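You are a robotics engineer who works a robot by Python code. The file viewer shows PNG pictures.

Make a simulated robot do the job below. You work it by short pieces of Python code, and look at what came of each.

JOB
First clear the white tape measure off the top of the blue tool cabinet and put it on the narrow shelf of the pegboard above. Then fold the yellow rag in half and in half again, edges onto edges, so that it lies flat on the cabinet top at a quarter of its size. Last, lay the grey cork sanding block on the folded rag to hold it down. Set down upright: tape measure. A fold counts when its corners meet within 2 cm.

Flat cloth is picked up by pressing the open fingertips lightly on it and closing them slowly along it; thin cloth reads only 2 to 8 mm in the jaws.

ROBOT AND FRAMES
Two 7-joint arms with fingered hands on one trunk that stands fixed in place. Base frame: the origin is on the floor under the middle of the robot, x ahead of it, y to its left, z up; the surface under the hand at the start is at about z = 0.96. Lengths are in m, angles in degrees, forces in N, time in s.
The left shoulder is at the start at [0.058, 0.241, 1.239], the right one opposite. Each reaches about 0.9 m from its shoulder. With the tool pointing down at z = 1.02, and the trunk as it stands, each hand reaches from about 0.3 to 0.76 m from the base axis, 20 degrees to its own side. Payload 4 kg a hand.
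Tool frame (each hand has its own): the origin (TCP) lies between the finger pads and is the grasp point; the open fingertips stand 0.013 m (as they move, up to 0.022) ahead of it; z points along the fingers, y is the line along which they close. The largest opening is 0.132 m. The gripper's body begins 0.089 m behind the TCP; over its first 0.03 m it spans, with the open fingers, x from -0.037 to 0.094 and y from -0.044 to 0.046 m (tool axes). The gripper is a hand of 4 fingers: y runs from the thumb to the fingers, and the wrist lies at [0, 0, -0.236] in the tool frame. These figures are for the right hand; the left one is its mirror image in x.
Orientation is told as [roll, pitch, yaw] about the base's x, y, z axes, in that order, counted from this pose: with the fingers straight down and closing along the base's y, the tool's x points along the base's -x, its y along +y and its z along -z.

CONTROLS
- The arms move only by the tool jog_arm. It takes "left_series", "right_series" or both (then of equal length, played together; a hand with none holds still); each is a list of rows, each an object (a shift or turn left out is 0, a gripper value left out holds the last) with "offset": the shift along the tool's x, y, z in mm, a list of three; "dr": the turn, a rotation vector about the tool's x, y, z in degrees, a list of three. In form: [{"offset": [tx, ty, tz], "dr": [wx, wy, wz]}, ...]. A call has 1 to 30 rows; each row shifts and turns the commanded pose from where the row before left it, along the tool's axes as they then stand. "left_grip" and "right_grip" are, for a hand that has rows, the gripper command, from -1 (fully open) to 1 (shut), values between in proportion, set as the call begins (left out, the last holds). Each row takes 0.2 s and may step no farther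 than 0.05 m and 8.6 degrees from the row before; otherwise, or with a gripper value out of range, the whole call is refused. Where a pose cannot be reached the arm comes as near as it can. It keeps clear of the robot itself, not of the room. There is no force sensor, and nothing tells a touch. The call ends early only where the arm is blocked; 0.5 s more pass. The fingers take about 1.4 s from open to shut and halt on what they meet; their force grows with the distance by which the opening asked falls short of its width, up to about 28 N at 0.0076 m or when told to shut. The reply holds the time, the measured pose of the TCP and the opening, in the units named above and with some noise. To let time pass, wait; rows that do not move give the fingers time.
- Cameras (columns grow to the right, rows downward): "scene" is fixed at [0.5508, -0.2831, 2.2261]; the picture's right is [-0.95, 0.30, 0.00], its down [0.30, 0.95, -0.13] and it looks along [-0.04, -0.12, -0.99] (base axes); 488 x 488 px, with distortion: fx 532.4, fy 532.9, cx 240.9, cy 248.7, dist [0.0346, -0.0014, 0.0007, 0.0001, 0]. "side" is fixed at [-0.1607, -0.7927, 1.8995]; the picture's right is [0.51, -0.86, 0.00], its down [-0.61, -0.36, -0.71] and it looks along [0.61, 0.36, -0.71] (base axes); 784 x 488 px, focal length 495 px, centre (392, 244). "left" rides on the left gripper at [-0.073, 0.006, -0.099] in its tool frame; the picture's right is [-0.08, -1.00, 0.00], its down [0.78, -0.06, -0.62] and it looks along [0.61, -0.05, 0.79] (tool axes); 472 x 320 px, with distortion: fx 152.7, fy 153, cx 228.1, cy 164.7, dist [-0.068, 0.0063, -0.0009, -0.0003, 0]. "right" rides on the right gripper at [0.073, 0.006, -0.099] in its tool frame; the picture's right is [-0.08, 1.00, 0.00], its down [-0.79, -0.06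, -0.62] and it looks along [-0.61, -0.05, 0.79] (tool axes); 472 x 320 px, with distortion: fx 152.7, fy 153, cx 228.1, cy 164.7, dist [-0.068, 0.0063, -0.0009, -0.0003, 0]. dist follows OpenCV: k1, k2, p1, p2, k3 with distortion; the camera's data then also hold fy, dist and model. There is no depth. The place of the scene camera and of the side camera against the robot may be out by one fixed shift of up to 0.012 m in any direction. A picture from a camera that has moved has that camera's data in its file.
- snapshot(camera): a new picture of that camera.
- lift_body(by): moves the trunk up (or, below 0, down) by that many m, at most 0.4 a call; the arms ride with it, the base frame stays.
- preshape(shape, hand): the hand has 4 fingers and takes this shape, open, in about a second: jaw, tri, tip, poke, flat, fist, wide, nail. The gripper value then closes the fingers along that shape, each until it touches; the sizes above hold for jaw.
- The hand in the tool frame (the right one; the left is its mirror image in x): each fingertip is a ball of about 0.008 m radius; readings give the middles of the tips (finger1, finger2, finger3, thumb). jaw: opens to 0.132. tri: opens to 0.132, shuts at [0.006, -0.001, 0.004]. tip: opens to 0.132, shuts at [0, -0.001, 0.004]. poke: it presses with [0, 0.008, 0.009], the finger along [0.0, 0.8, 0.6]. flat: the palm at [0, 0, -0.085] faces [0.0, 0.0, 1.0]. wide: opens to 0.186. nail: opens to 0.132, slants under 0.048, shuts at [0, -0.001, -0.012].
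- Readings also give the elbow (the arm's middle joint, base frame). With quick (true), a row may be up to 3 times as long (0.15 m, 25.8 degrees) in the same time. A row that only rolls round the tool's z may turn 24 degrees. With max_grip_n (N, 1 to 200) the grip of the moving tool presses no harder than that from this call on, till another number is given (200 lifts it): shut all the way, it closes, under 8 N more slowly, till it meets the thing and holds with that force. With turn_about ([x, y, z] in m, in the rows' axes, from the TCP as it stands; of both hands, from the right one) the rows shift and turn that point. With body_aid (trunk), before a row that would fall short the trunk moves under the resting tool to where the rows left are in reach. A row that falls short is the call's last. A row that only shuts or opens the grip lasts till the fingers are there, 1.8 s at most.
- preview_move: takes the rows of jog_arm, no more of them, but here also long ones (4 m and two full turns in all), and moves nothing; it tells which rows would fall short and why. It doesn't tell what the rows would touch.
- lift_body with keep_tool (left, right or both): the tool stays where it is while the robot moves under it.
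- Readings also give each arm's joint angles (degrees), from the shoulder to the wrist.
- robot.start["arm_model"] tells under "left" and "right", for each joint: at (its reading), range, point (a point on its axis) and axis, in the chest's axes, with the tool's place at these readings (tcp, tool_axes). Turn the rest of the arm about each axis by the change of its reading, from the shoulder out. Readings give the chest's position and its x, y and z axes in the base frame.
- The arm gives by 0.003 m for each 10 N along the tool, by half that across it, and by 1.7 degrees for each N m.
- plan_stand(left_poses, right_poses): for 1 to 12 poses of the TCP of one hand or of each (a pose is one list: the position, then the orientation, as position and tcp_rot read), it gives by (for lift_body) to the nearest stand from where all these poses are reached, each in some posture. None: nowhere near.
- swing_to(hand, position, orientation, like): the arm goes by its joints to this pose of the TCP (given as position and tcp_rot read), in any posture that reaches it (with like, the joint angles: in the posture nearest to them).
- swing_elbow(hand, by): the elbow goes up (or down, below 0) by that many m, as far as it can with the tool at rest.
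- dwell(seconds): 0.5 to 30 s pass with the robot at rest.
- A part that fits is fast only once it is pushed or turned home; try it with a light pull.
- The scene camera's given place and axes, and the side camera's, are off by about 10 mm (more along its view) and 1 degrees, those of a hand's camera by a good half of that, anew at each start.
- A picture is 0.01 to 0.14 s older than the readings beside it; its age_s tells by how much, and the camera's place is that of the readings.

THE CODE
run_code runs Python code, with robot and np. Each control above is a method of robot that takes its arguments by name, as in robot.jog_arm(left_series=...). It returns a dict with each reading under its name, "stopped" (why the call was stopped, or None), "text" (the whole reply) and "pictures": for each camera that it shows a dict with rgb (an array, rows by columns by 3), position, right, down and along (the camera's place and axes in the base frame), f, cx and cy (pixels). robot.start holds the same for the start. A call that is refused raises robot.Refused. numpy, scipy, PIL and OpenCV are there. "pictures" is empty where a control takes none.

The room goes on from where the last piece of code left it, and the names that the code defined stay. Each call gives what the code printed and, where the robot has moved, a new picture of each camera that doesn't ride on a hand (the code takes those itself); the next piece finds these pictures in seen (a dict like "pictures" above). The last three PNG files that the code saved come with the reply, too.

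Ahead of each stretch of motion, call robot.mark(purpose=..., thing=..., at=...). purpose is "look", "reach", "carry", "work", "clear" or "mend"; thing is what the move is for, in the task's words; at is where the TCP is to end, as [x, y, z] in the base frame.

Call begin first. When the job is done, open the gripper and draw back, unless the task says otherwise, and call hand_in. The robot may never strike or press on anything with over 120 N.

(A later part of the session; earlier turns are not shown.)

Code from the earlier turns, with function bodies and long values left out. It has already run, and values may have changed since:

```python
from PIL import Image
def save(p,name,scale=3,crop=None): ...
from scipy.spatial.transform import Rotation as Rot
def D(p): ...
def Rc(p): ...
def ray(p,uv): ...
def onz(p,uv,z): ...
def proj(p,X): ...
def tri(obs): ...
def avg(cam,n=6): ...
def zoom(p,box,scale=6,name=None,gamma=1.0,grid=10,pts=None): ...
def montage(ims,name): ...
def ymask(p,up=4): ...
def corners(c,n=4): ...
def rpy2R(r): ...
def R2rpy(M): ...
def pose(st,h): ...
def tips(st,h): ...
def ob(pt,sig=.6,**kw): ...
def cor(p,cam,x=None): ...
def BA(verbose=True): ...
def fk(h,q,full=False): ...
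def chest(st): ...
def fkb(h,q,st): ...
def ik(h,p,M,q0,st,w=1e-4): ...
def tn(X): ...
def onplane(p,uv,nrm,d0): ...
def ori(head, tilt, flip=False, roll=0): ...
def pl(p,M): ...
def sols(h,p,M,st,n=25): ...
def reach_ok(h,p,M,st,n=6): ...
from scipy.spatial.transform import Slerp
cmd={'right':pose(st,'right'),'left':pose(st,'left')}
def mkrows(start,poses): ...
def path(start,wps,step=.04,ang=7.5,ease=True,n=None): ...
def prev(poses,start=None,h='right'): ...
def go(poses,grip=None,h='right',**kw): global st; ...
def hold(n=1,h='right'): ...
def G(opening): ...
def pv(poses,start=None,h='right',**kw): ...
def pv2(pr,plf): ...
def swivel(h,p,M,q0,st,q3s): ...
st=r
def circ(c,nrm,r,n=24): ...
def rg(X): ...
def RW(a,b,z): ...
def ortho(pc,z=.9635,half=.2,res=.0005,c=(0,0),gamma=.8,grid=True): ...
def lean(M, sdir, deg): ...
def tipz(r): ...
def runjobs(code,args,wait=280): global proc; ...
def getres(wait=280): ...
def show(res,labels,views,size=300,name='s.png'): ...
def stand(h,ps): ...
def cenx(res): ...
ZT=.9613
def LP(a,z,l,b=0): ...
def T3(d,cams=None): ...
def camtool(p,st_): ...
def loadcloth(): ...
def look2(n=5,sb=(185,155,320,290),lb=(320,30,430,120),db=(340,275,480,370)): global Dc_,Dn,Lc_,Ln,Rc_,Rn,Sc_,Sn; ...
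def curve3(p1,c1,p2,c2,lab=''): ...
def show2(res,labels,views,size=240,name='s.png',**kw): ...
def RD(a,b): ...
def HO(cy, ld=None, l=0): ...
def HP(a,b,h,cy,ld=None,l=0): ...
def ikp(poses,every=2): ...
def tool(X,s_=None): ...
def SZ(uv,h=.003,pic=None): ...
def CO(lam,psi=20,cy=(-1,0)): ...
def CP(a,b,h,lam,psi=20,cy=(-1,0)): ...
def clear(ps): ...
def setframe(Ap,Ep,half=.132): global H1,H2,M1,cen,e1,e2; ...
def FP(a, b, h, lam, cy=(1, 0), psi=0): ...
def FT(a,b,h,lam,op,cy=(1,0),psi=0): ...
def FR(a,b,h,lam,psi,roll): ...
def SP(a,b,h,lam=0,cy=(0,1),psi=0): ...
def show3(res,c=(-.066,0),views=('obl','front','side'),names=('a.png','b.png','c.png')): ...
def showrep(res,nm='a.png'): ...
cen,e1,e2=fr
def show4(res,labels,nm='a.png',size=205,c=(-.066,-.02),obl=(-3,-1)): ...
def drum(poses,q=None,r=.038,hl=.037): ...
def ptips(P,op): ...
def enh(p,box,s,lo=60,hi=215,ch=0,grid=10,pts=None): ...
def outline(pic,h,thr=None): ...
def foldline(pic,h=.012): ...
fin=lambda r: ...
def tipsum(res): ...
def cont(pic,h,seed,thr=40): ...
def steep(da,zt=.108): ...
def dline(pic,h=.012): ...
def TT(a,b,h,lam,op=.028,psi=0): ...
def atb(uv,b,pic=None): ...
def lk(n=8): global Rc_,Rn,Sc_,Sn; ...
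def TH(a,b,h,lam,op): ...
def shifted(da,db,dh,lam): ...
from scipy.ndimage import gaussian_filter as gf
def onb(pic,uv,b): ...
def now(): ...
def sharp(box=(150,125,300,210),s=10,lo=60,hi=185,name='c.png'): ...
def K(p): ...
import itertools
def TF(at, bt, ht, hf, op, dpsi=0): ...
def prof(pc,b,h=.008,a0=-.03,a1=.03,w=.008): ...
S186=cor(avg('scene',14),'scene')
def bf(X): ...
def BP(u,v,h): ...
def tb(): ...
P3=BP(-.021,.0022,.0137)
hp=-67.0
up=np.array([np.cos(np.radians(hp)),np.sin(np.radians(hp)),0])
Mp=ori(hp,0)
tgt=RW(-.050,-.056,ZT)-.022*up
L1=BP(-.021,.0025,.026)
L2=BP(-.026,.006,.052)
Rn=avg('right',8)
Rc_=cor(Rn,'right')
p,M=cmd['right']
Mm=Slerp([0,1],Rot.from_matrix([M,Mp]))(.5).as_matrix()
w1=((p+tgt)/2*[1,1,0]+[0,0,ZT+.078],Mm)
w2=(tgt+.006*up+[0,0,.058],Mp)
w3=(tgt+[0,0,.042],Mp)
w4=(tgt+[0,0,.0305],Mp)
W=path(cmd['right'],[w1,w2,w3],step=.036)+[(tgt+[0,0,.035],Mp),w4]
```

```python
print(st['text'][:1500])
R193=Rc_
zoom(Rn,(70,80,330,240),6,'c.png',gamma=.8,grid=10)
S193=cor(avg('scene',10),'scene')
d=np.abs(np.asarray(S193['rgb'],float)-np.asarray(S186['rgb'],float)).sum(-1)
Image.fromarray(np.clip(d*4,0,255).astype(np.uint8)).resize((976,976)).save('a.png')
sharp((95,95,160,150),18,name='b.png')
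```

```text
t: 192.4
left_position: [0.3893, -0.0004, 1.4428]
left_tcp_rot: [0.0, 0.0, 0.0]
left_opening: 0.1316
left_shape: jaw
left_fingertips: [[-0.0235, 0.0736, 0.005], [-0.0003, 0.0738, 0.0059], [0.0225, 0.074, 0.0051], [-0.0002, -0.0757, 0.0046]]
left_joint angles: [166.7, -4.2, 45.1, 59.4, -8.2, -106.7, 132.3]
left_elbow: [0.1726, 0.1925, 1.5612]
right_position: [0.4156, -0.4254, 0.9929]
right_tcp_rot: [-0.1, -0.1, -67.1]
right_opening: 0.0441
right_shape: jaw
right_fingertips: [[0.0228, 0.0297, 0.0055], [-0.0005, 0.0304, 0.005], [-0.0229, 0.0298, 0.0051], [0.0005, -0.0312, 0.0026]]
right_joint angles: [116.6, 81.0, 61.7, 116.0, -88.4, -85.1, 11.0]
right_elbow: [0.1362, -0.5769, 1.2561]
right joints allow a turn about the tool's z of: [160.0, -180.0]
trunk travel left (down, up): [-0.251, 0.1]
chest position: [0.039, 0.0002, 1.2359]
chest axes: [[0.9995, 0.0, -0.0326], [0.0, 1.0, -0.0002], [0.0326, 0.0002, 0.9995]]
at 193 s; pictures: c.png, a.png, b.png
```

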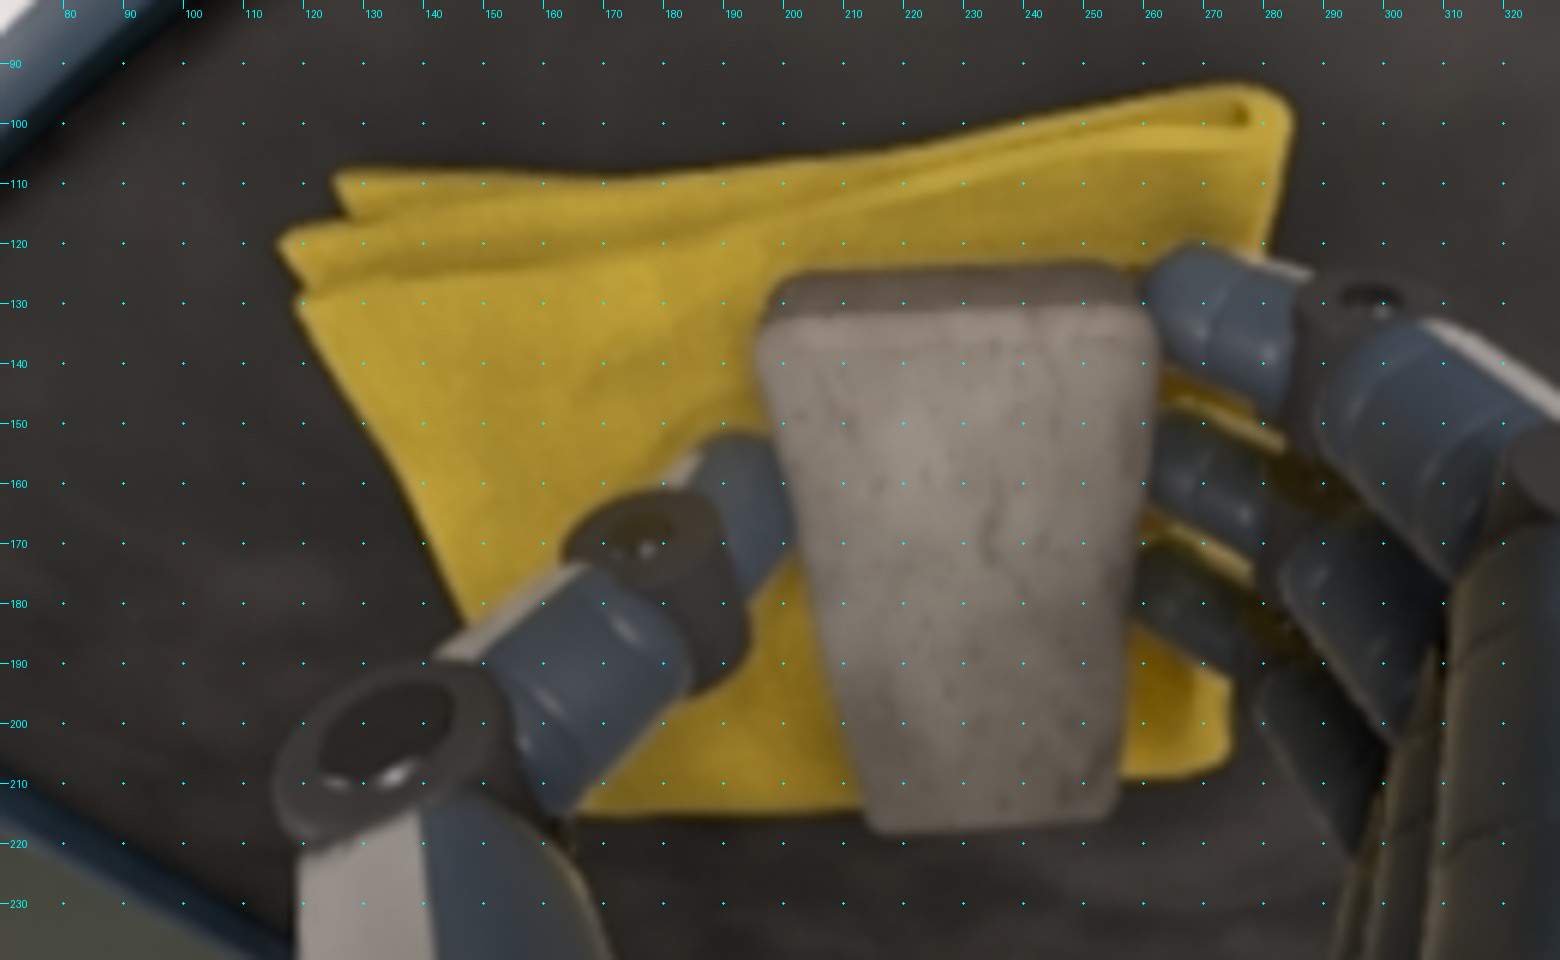

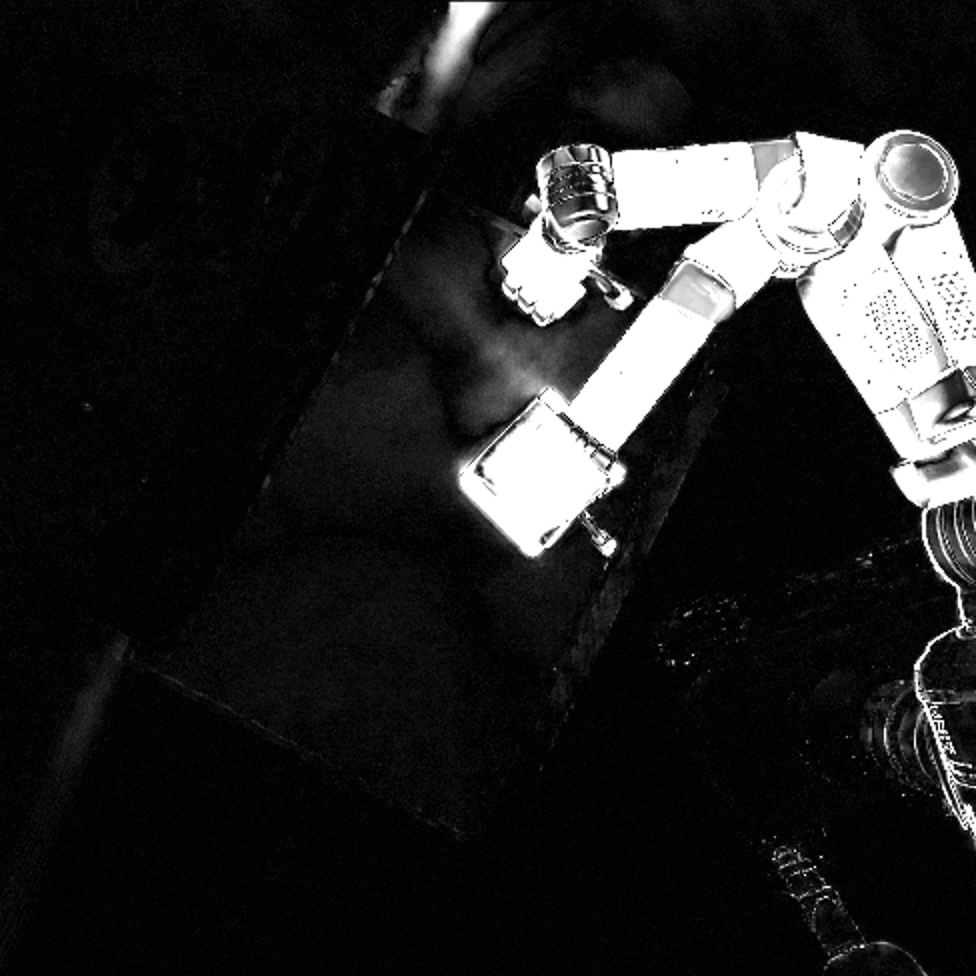

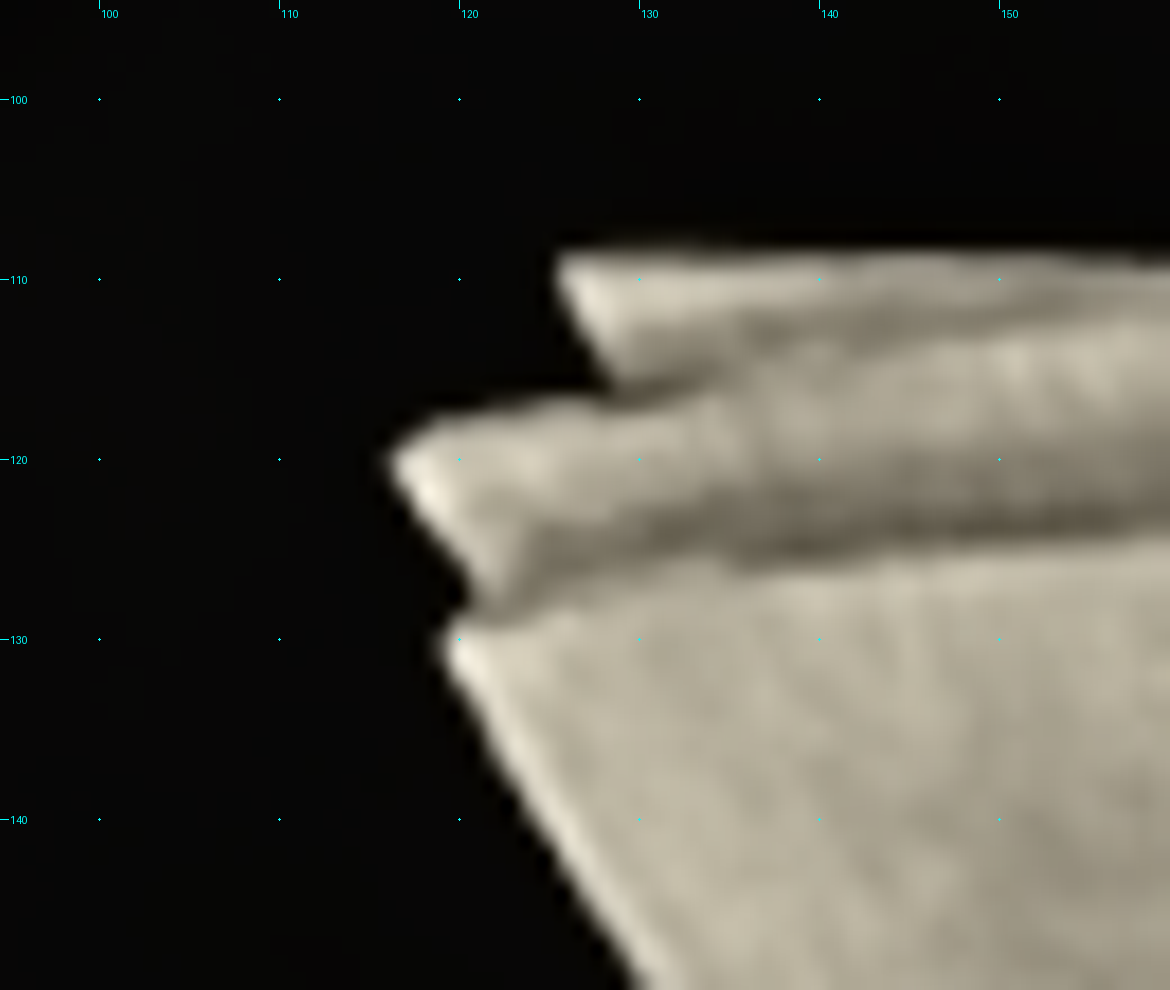

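```python
def corners(pic,KK):
    XK={k:SZ(u,h,pic) for k,(u,h) in KK.items()};print({k:v.tolist() for k,v in XK.items()})
    for a_,b_ in itertools.combinations('ABCE',2):print(a_,b_,np.linalg.norm(XK[a_]-XK[b_]).round(4),np.linalg.norm((XK[a_]-XK[b_])[:2]).round(4))
corners(R193,dict(B=((125.7,109.5),.006),C=((116.4,120),.010),A=((118.8,118.3),.002),E=((119.4,130),.014)))
print(SZ((285,99),.013,R193))
```

```text
{'B': [-0.1399, -0.1137, 0.006], 'C': [-0.1488, -0.1063, 0.01], 'A': [-0.152, -0.1047, 0.002], 'E': [-0.1467, -0.0991, 0.014]}
A B 0.0156 0.0151
A C 0.0088 0.0036
A E 0.0143 0.0077
B C 0.0122 0.0116
B E 0.018 0.0161
C E 0.0085 0.0075
[-0.0129 -0.1249  0.013 ]
at 193 s; pictures: none, as the robot has not moved
```

```python
p,M=cmd['right']
up1=(p+[0,0,.025],M);up2=(p+[0,0,.055]-.012*up-.012*e1,M)
robot.mark(purpose='clear',thing='grey cork sanding block',at=up2[0].round(4).tolist())
go([(p,M),(p+[0,0,.001],M)]+path((p+[0,0,.001],M),[up1,up2],n=4),grip=G(.066))
lk(16);now()
zoom(Rn,(110,50,330,210),7,'c.png',gamma=.8,grid=10);sharp((130,75,195,130),18,name='b.png')
```

```text
t 195.5 stopped None pos [ 0.3992 -0.4199  1.0482] err mm [ 0.2 -0.4  1.4] rot err [-0.1 -0.  -0.1] open 0.0659 q [123.1, 82.8, 65.0, 119.2, -83.9, -93.6, 12.8] elbow [0.1247, -0.5776, 1.2592] chest [0.0388, 0.0, 1.2359]
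tips now [[-0.0259, -0.1166, 0.0807], [-0.0238, -0.0938, 0.0807], [-0.0217, -0.0711, 0.0807], [-0.1072, -0.0862, 0.0827]] opening 0.0658
at 195 s; pictures: scene, side, a.png, c.png, b.png
```

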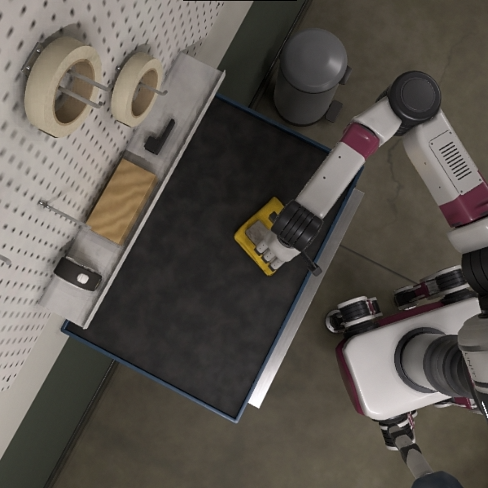

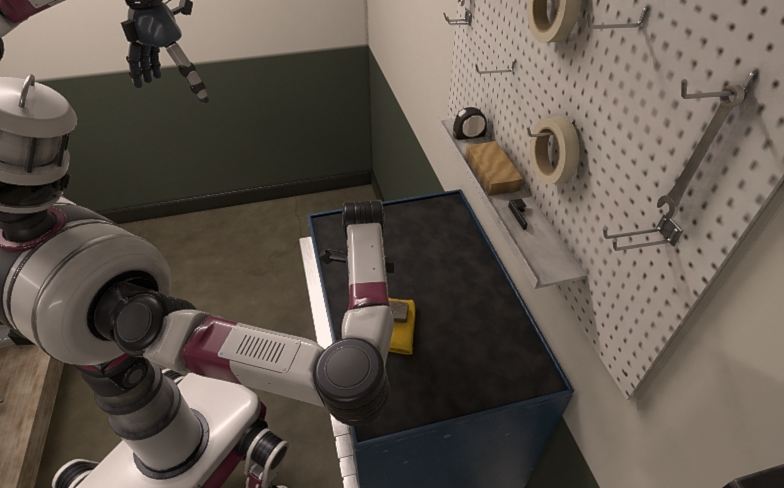

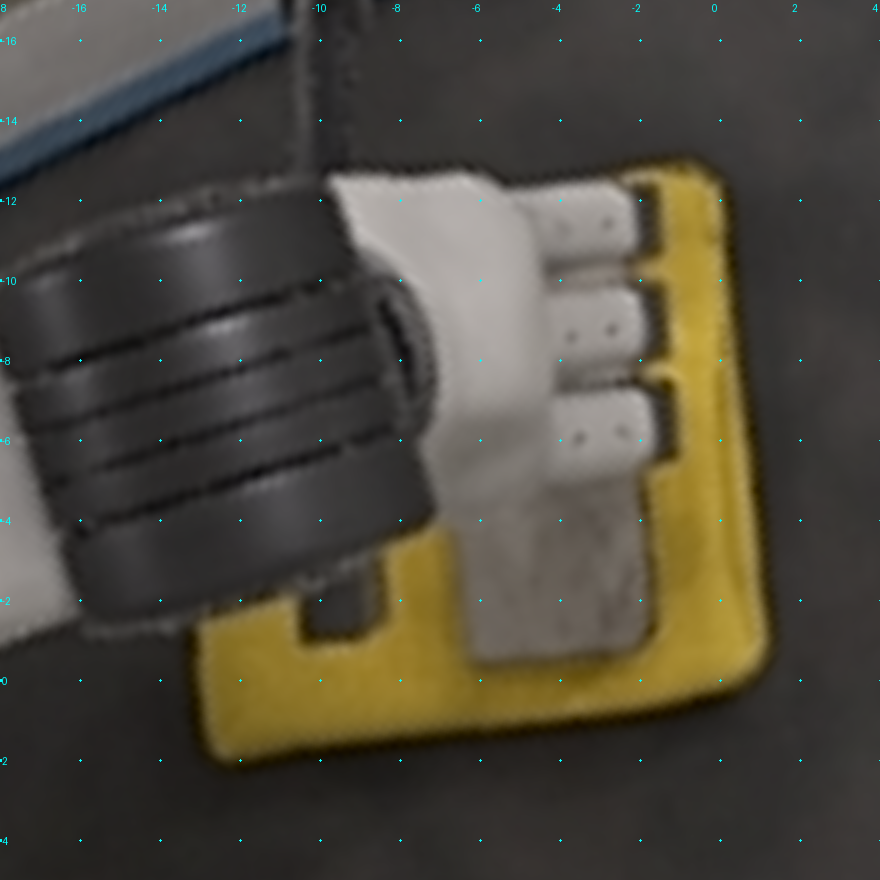

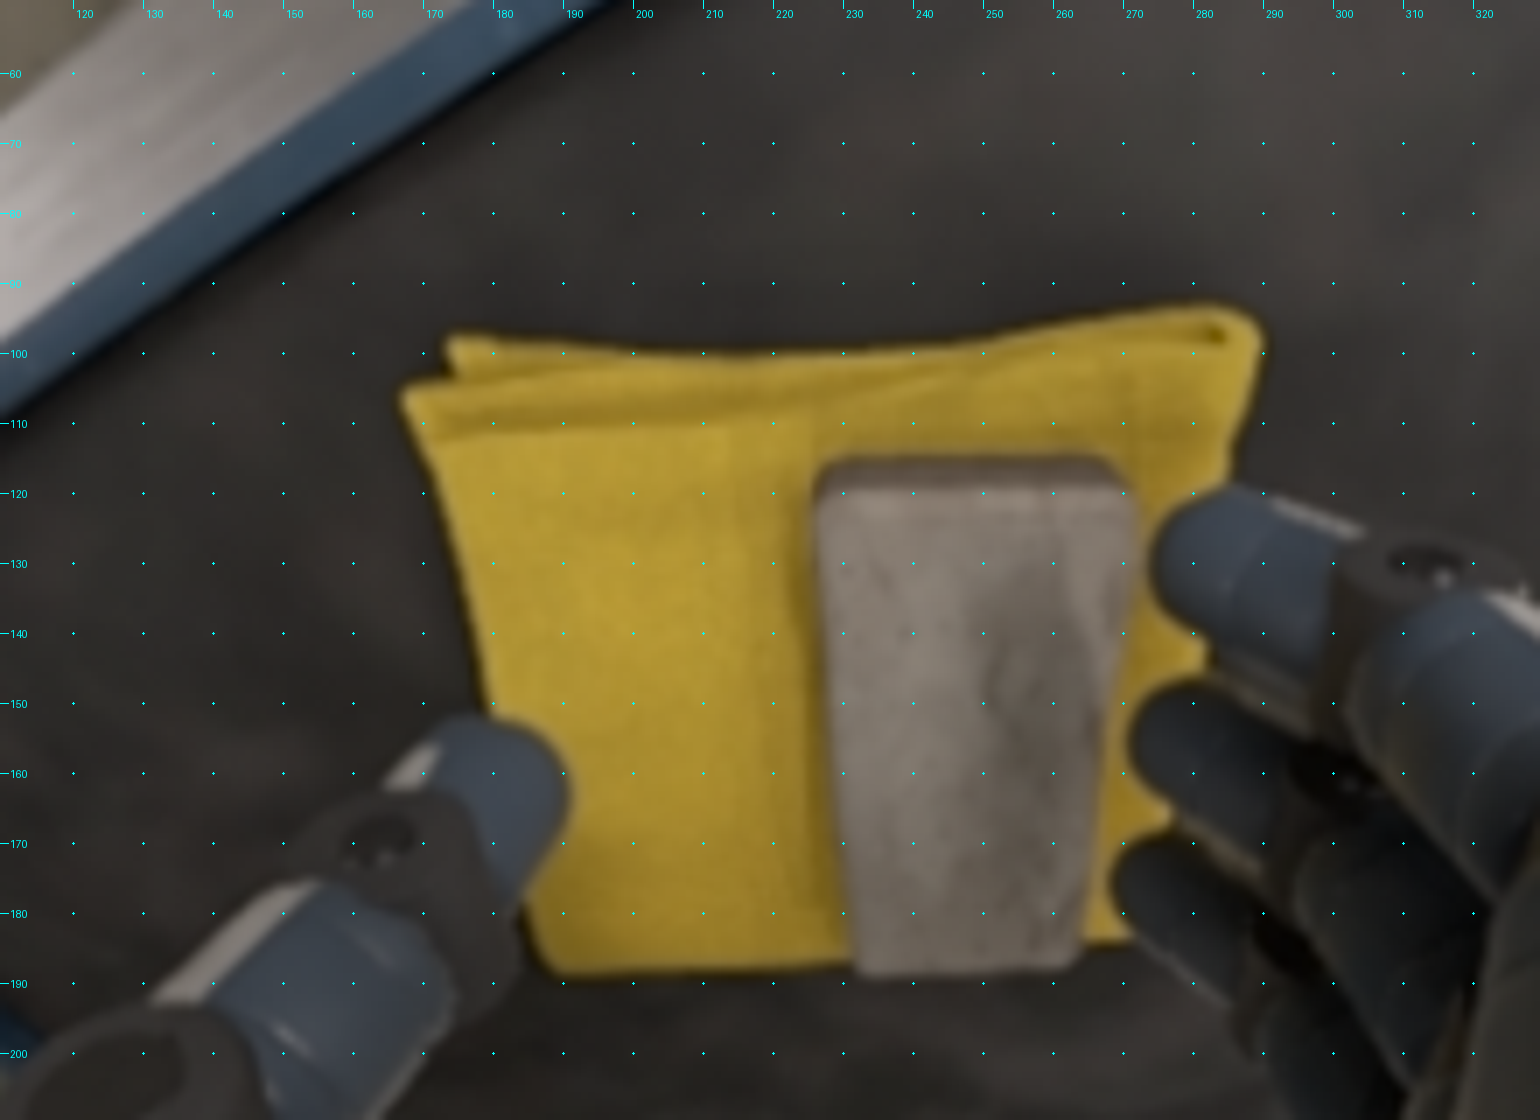

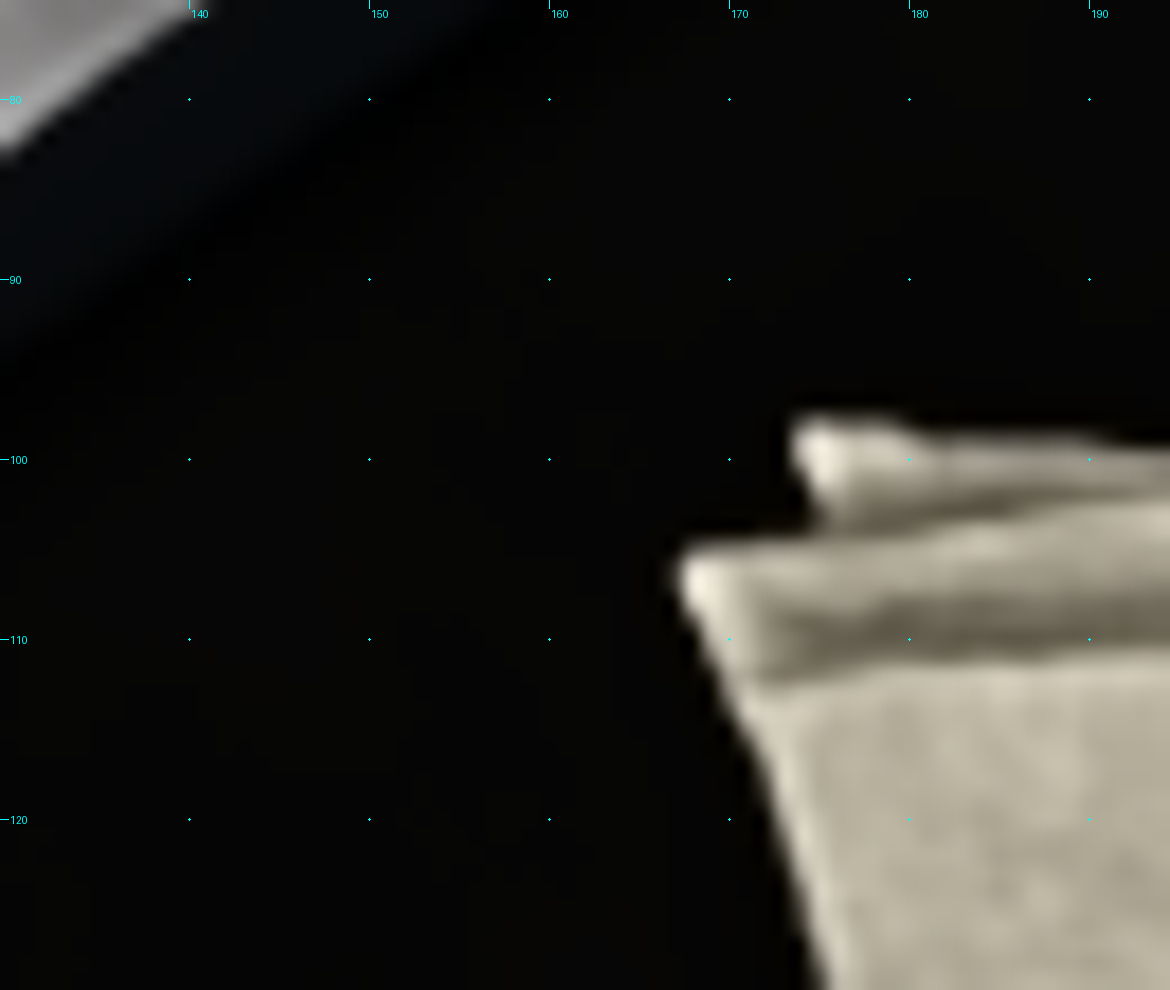

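```python
R195=Rc_
corners(R195,dict(B=((173.8,98.8),.006),C=((167.6,106),.010),A=((168.8,105.5),.002),E=((171,113),.014)))
p,M=cmd['right']
end=(np.array([.335,-.50,ZT+.19]),ori(-67,0))
W=path(cmd['right'],[(p+[-.008,-.012,.04],M),end],step=.042)
print(len(W),pv(W),drum(W)[0])
sh=np.array([.058,-.241,1.24]);print('wrist-shoulder',[round(float(np.linalg.norm(q[0]-.236*q[1][:,2]-sh)),3) for q in W])
```

```text
{'B': [-0.1294, -0.1182, 0.006], 'C': [-0.1367, -0.1113, 0.01], 'A': [-0.1382, -0.1095, 0.002], 'E': [-0.1329, -0.1046, 0.014]}
A B 0.013 0.0124
A C 0.0083 0.0023
A E 0.014 0.0072
B C 0.0108 0.01
B E 0.0162 0.014
C E 0.0087 0.0077
6 every row is in reach [0.207 0.206 0.207 0.209 0.211 0.211]
wrist-shoulder [0.389, 0.393, 0.397, 0.401, 0.405, 0.407]
at 195 s; pictures: scene, side
```

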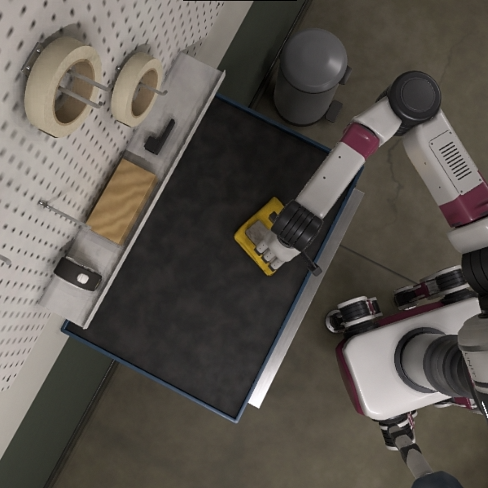

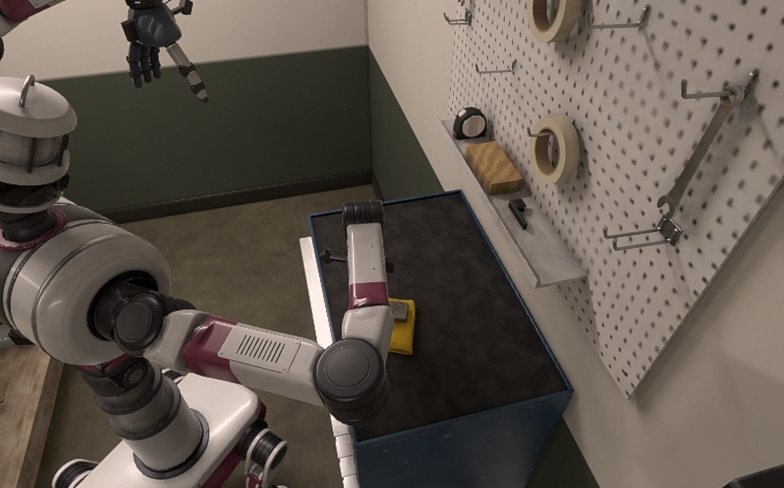

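```python
p,M=cmd['right']
end=(np.array([.275,-.485,ZT+.175]),ori(-67,0))
W=path(cmd['right'],[(p+[-.02,-.010,.035],M),end],step=.042)
ok=pv(W);print(len(W),ok,[round(float(np.linalg.norm(q[0]-.236*q[1][:,2]-sh)),3) for q in W])
if 'every row is in reach' in str(ok):
    robot.mark(purpose='clear',thing='grey cork sanding block',at=end[0].round(4).tolist())
    go(W,grip=-1)
S197=cor(avg('scene',12),'scene');D197=cor(avg('side',12),'side');L197=avg('left',8)
montage([ortho(S197,z=.974,half=.1,res=.00025,c=(-.06,-.055)),zoom(D197,(440,95,530,165),8,gamma=.9)],'a.png')
montage([zoom(L197,(315,50,395,125),10,gamma=.9),zoom(S197,(40,235,120,310),10,gamma=.9)],'b.png')
```

```text
7 every row is in reach [0.385, 0.38, 0.373, 0.367, 0.36, 0.355, 0.352]
t 197.3 stopped None pos [ 0.2765 -0.484   1.1364] err mm [1.5 1.  0.1] rot err [-0.1 -0.  -0.1] open 0.1319 q [108.9, 103.2, 101.8, 126.4, -75.5, -115.3, 3.1] elbow [0.0088, -0.5826, 1.232] chest [0.0377, -0.0009, 1.2401]
at 197 s; pictures: scene, side, a.png, b.png
```

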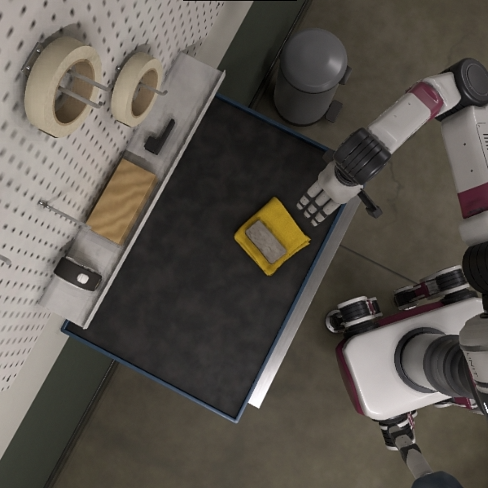

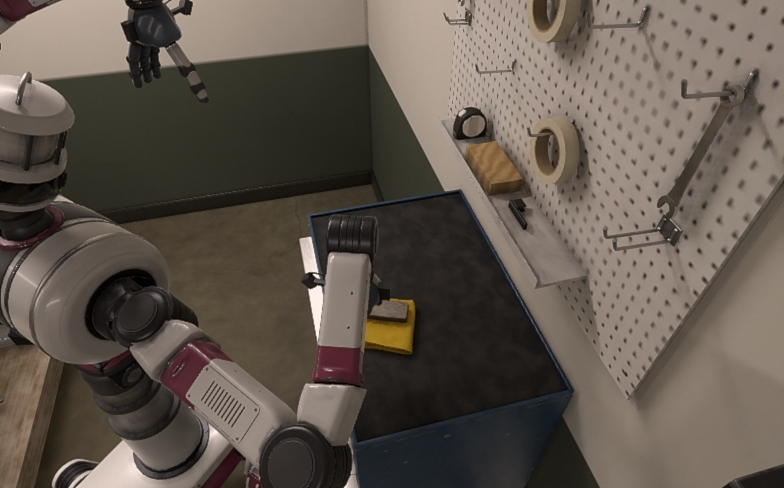

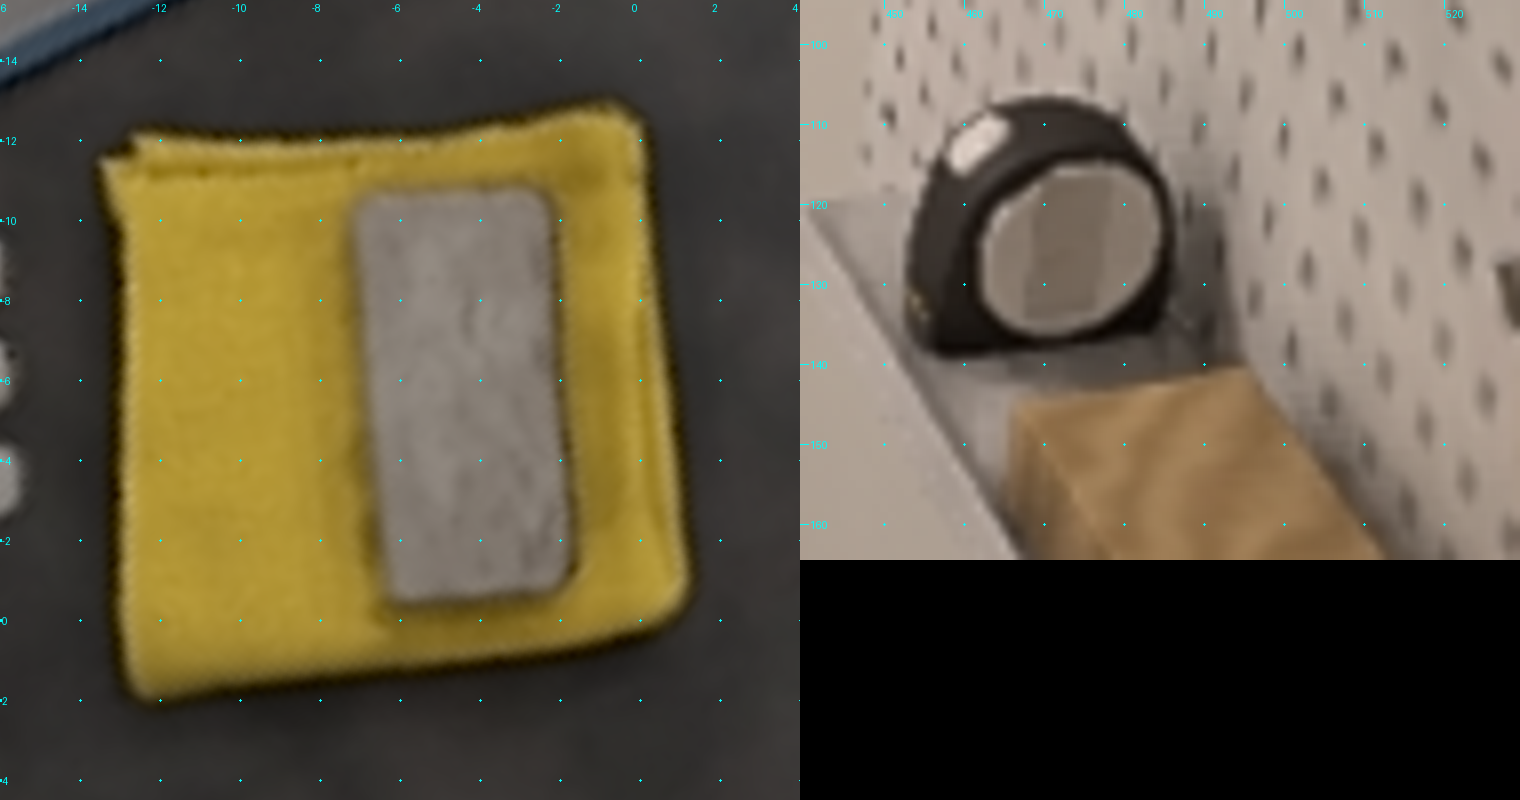

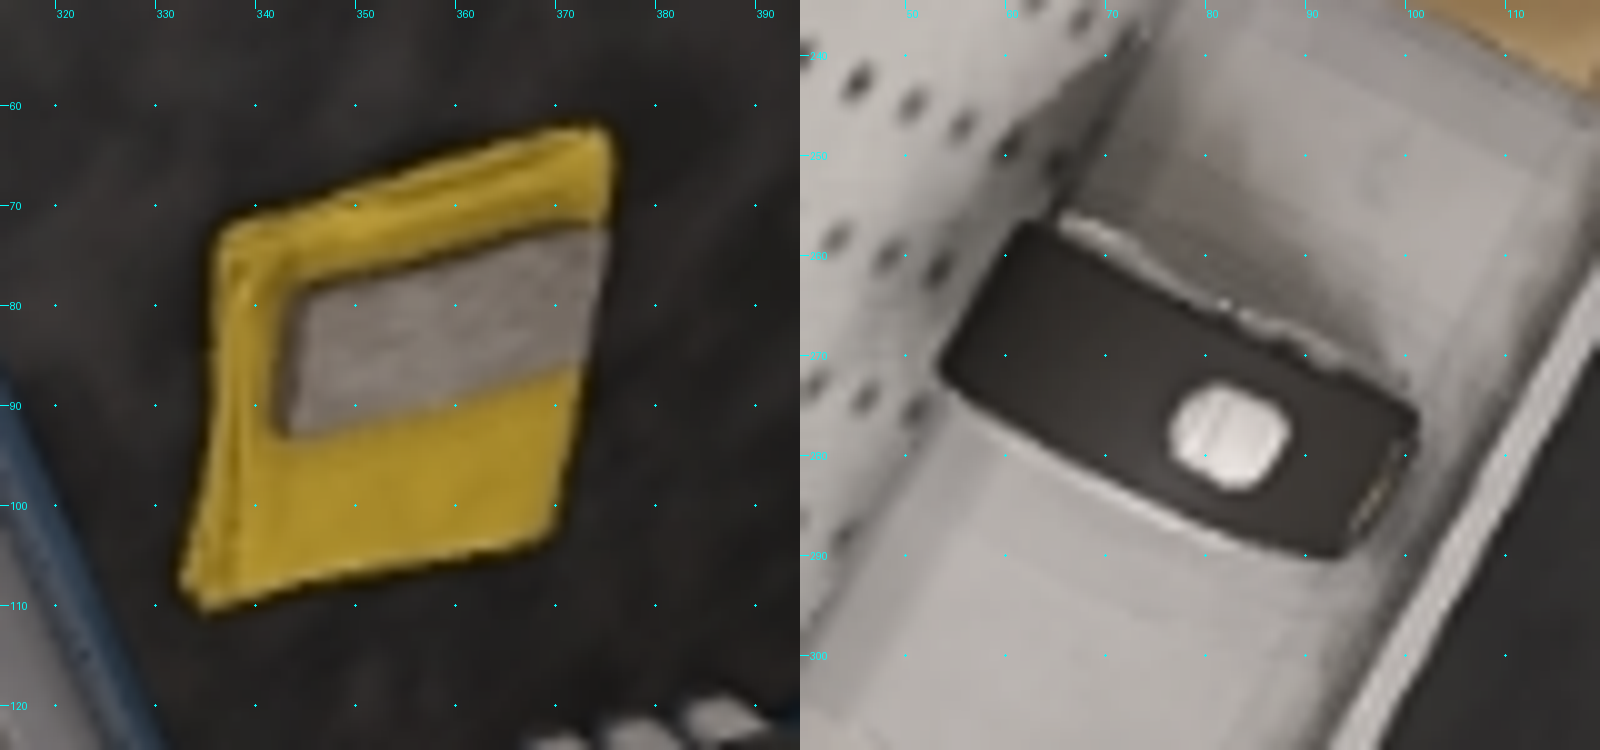

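```python
s0=robot.start['pictures']
a0=np.asarray(s0['scene']['rgb'],float);a1=np.asarray(S197['rgb'],float)
d=np.clip(np.abs(gf(a0,(1,1,0))-gf(a1,(1,1,0))).sum(-1)*3,0,255)
Image.fromarray(np.concatenate([a0,a1,np.repeat(d[...,None],3,-1)],1).clip(0,255).astype(np.uint8)).save('a.png')
b0=np.asarray(s0['side']['rgb'],float);b1=np.asarray(D197['rgb'],float)
Image.fromarray(np.concatenate([b0,b1],1).clip(0,255).astype(np.uint8)).save('b.png')
```

```text
at 197 s; pictures: a.png, b.png
```

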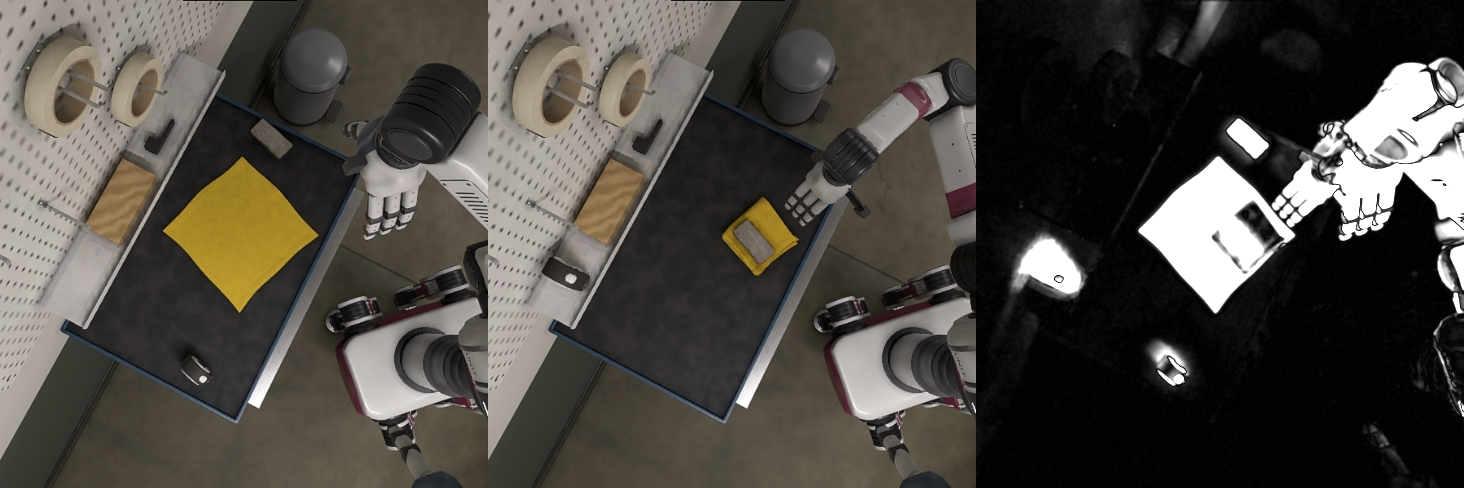

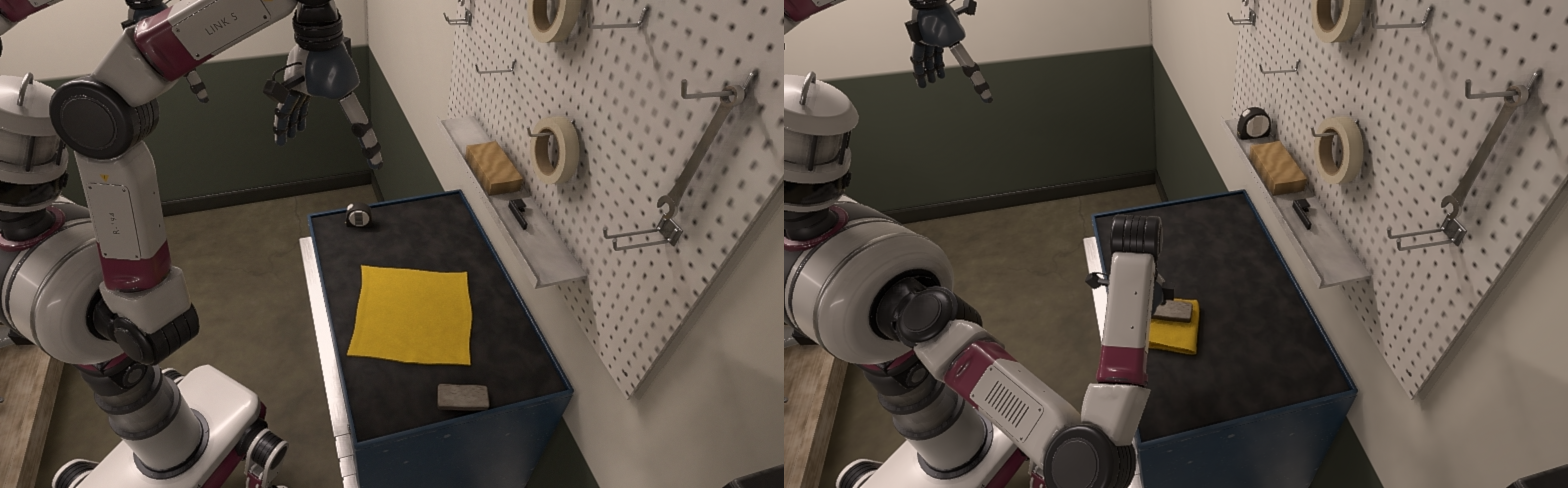

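Request:
hand_in()

```text
Handed in.
```

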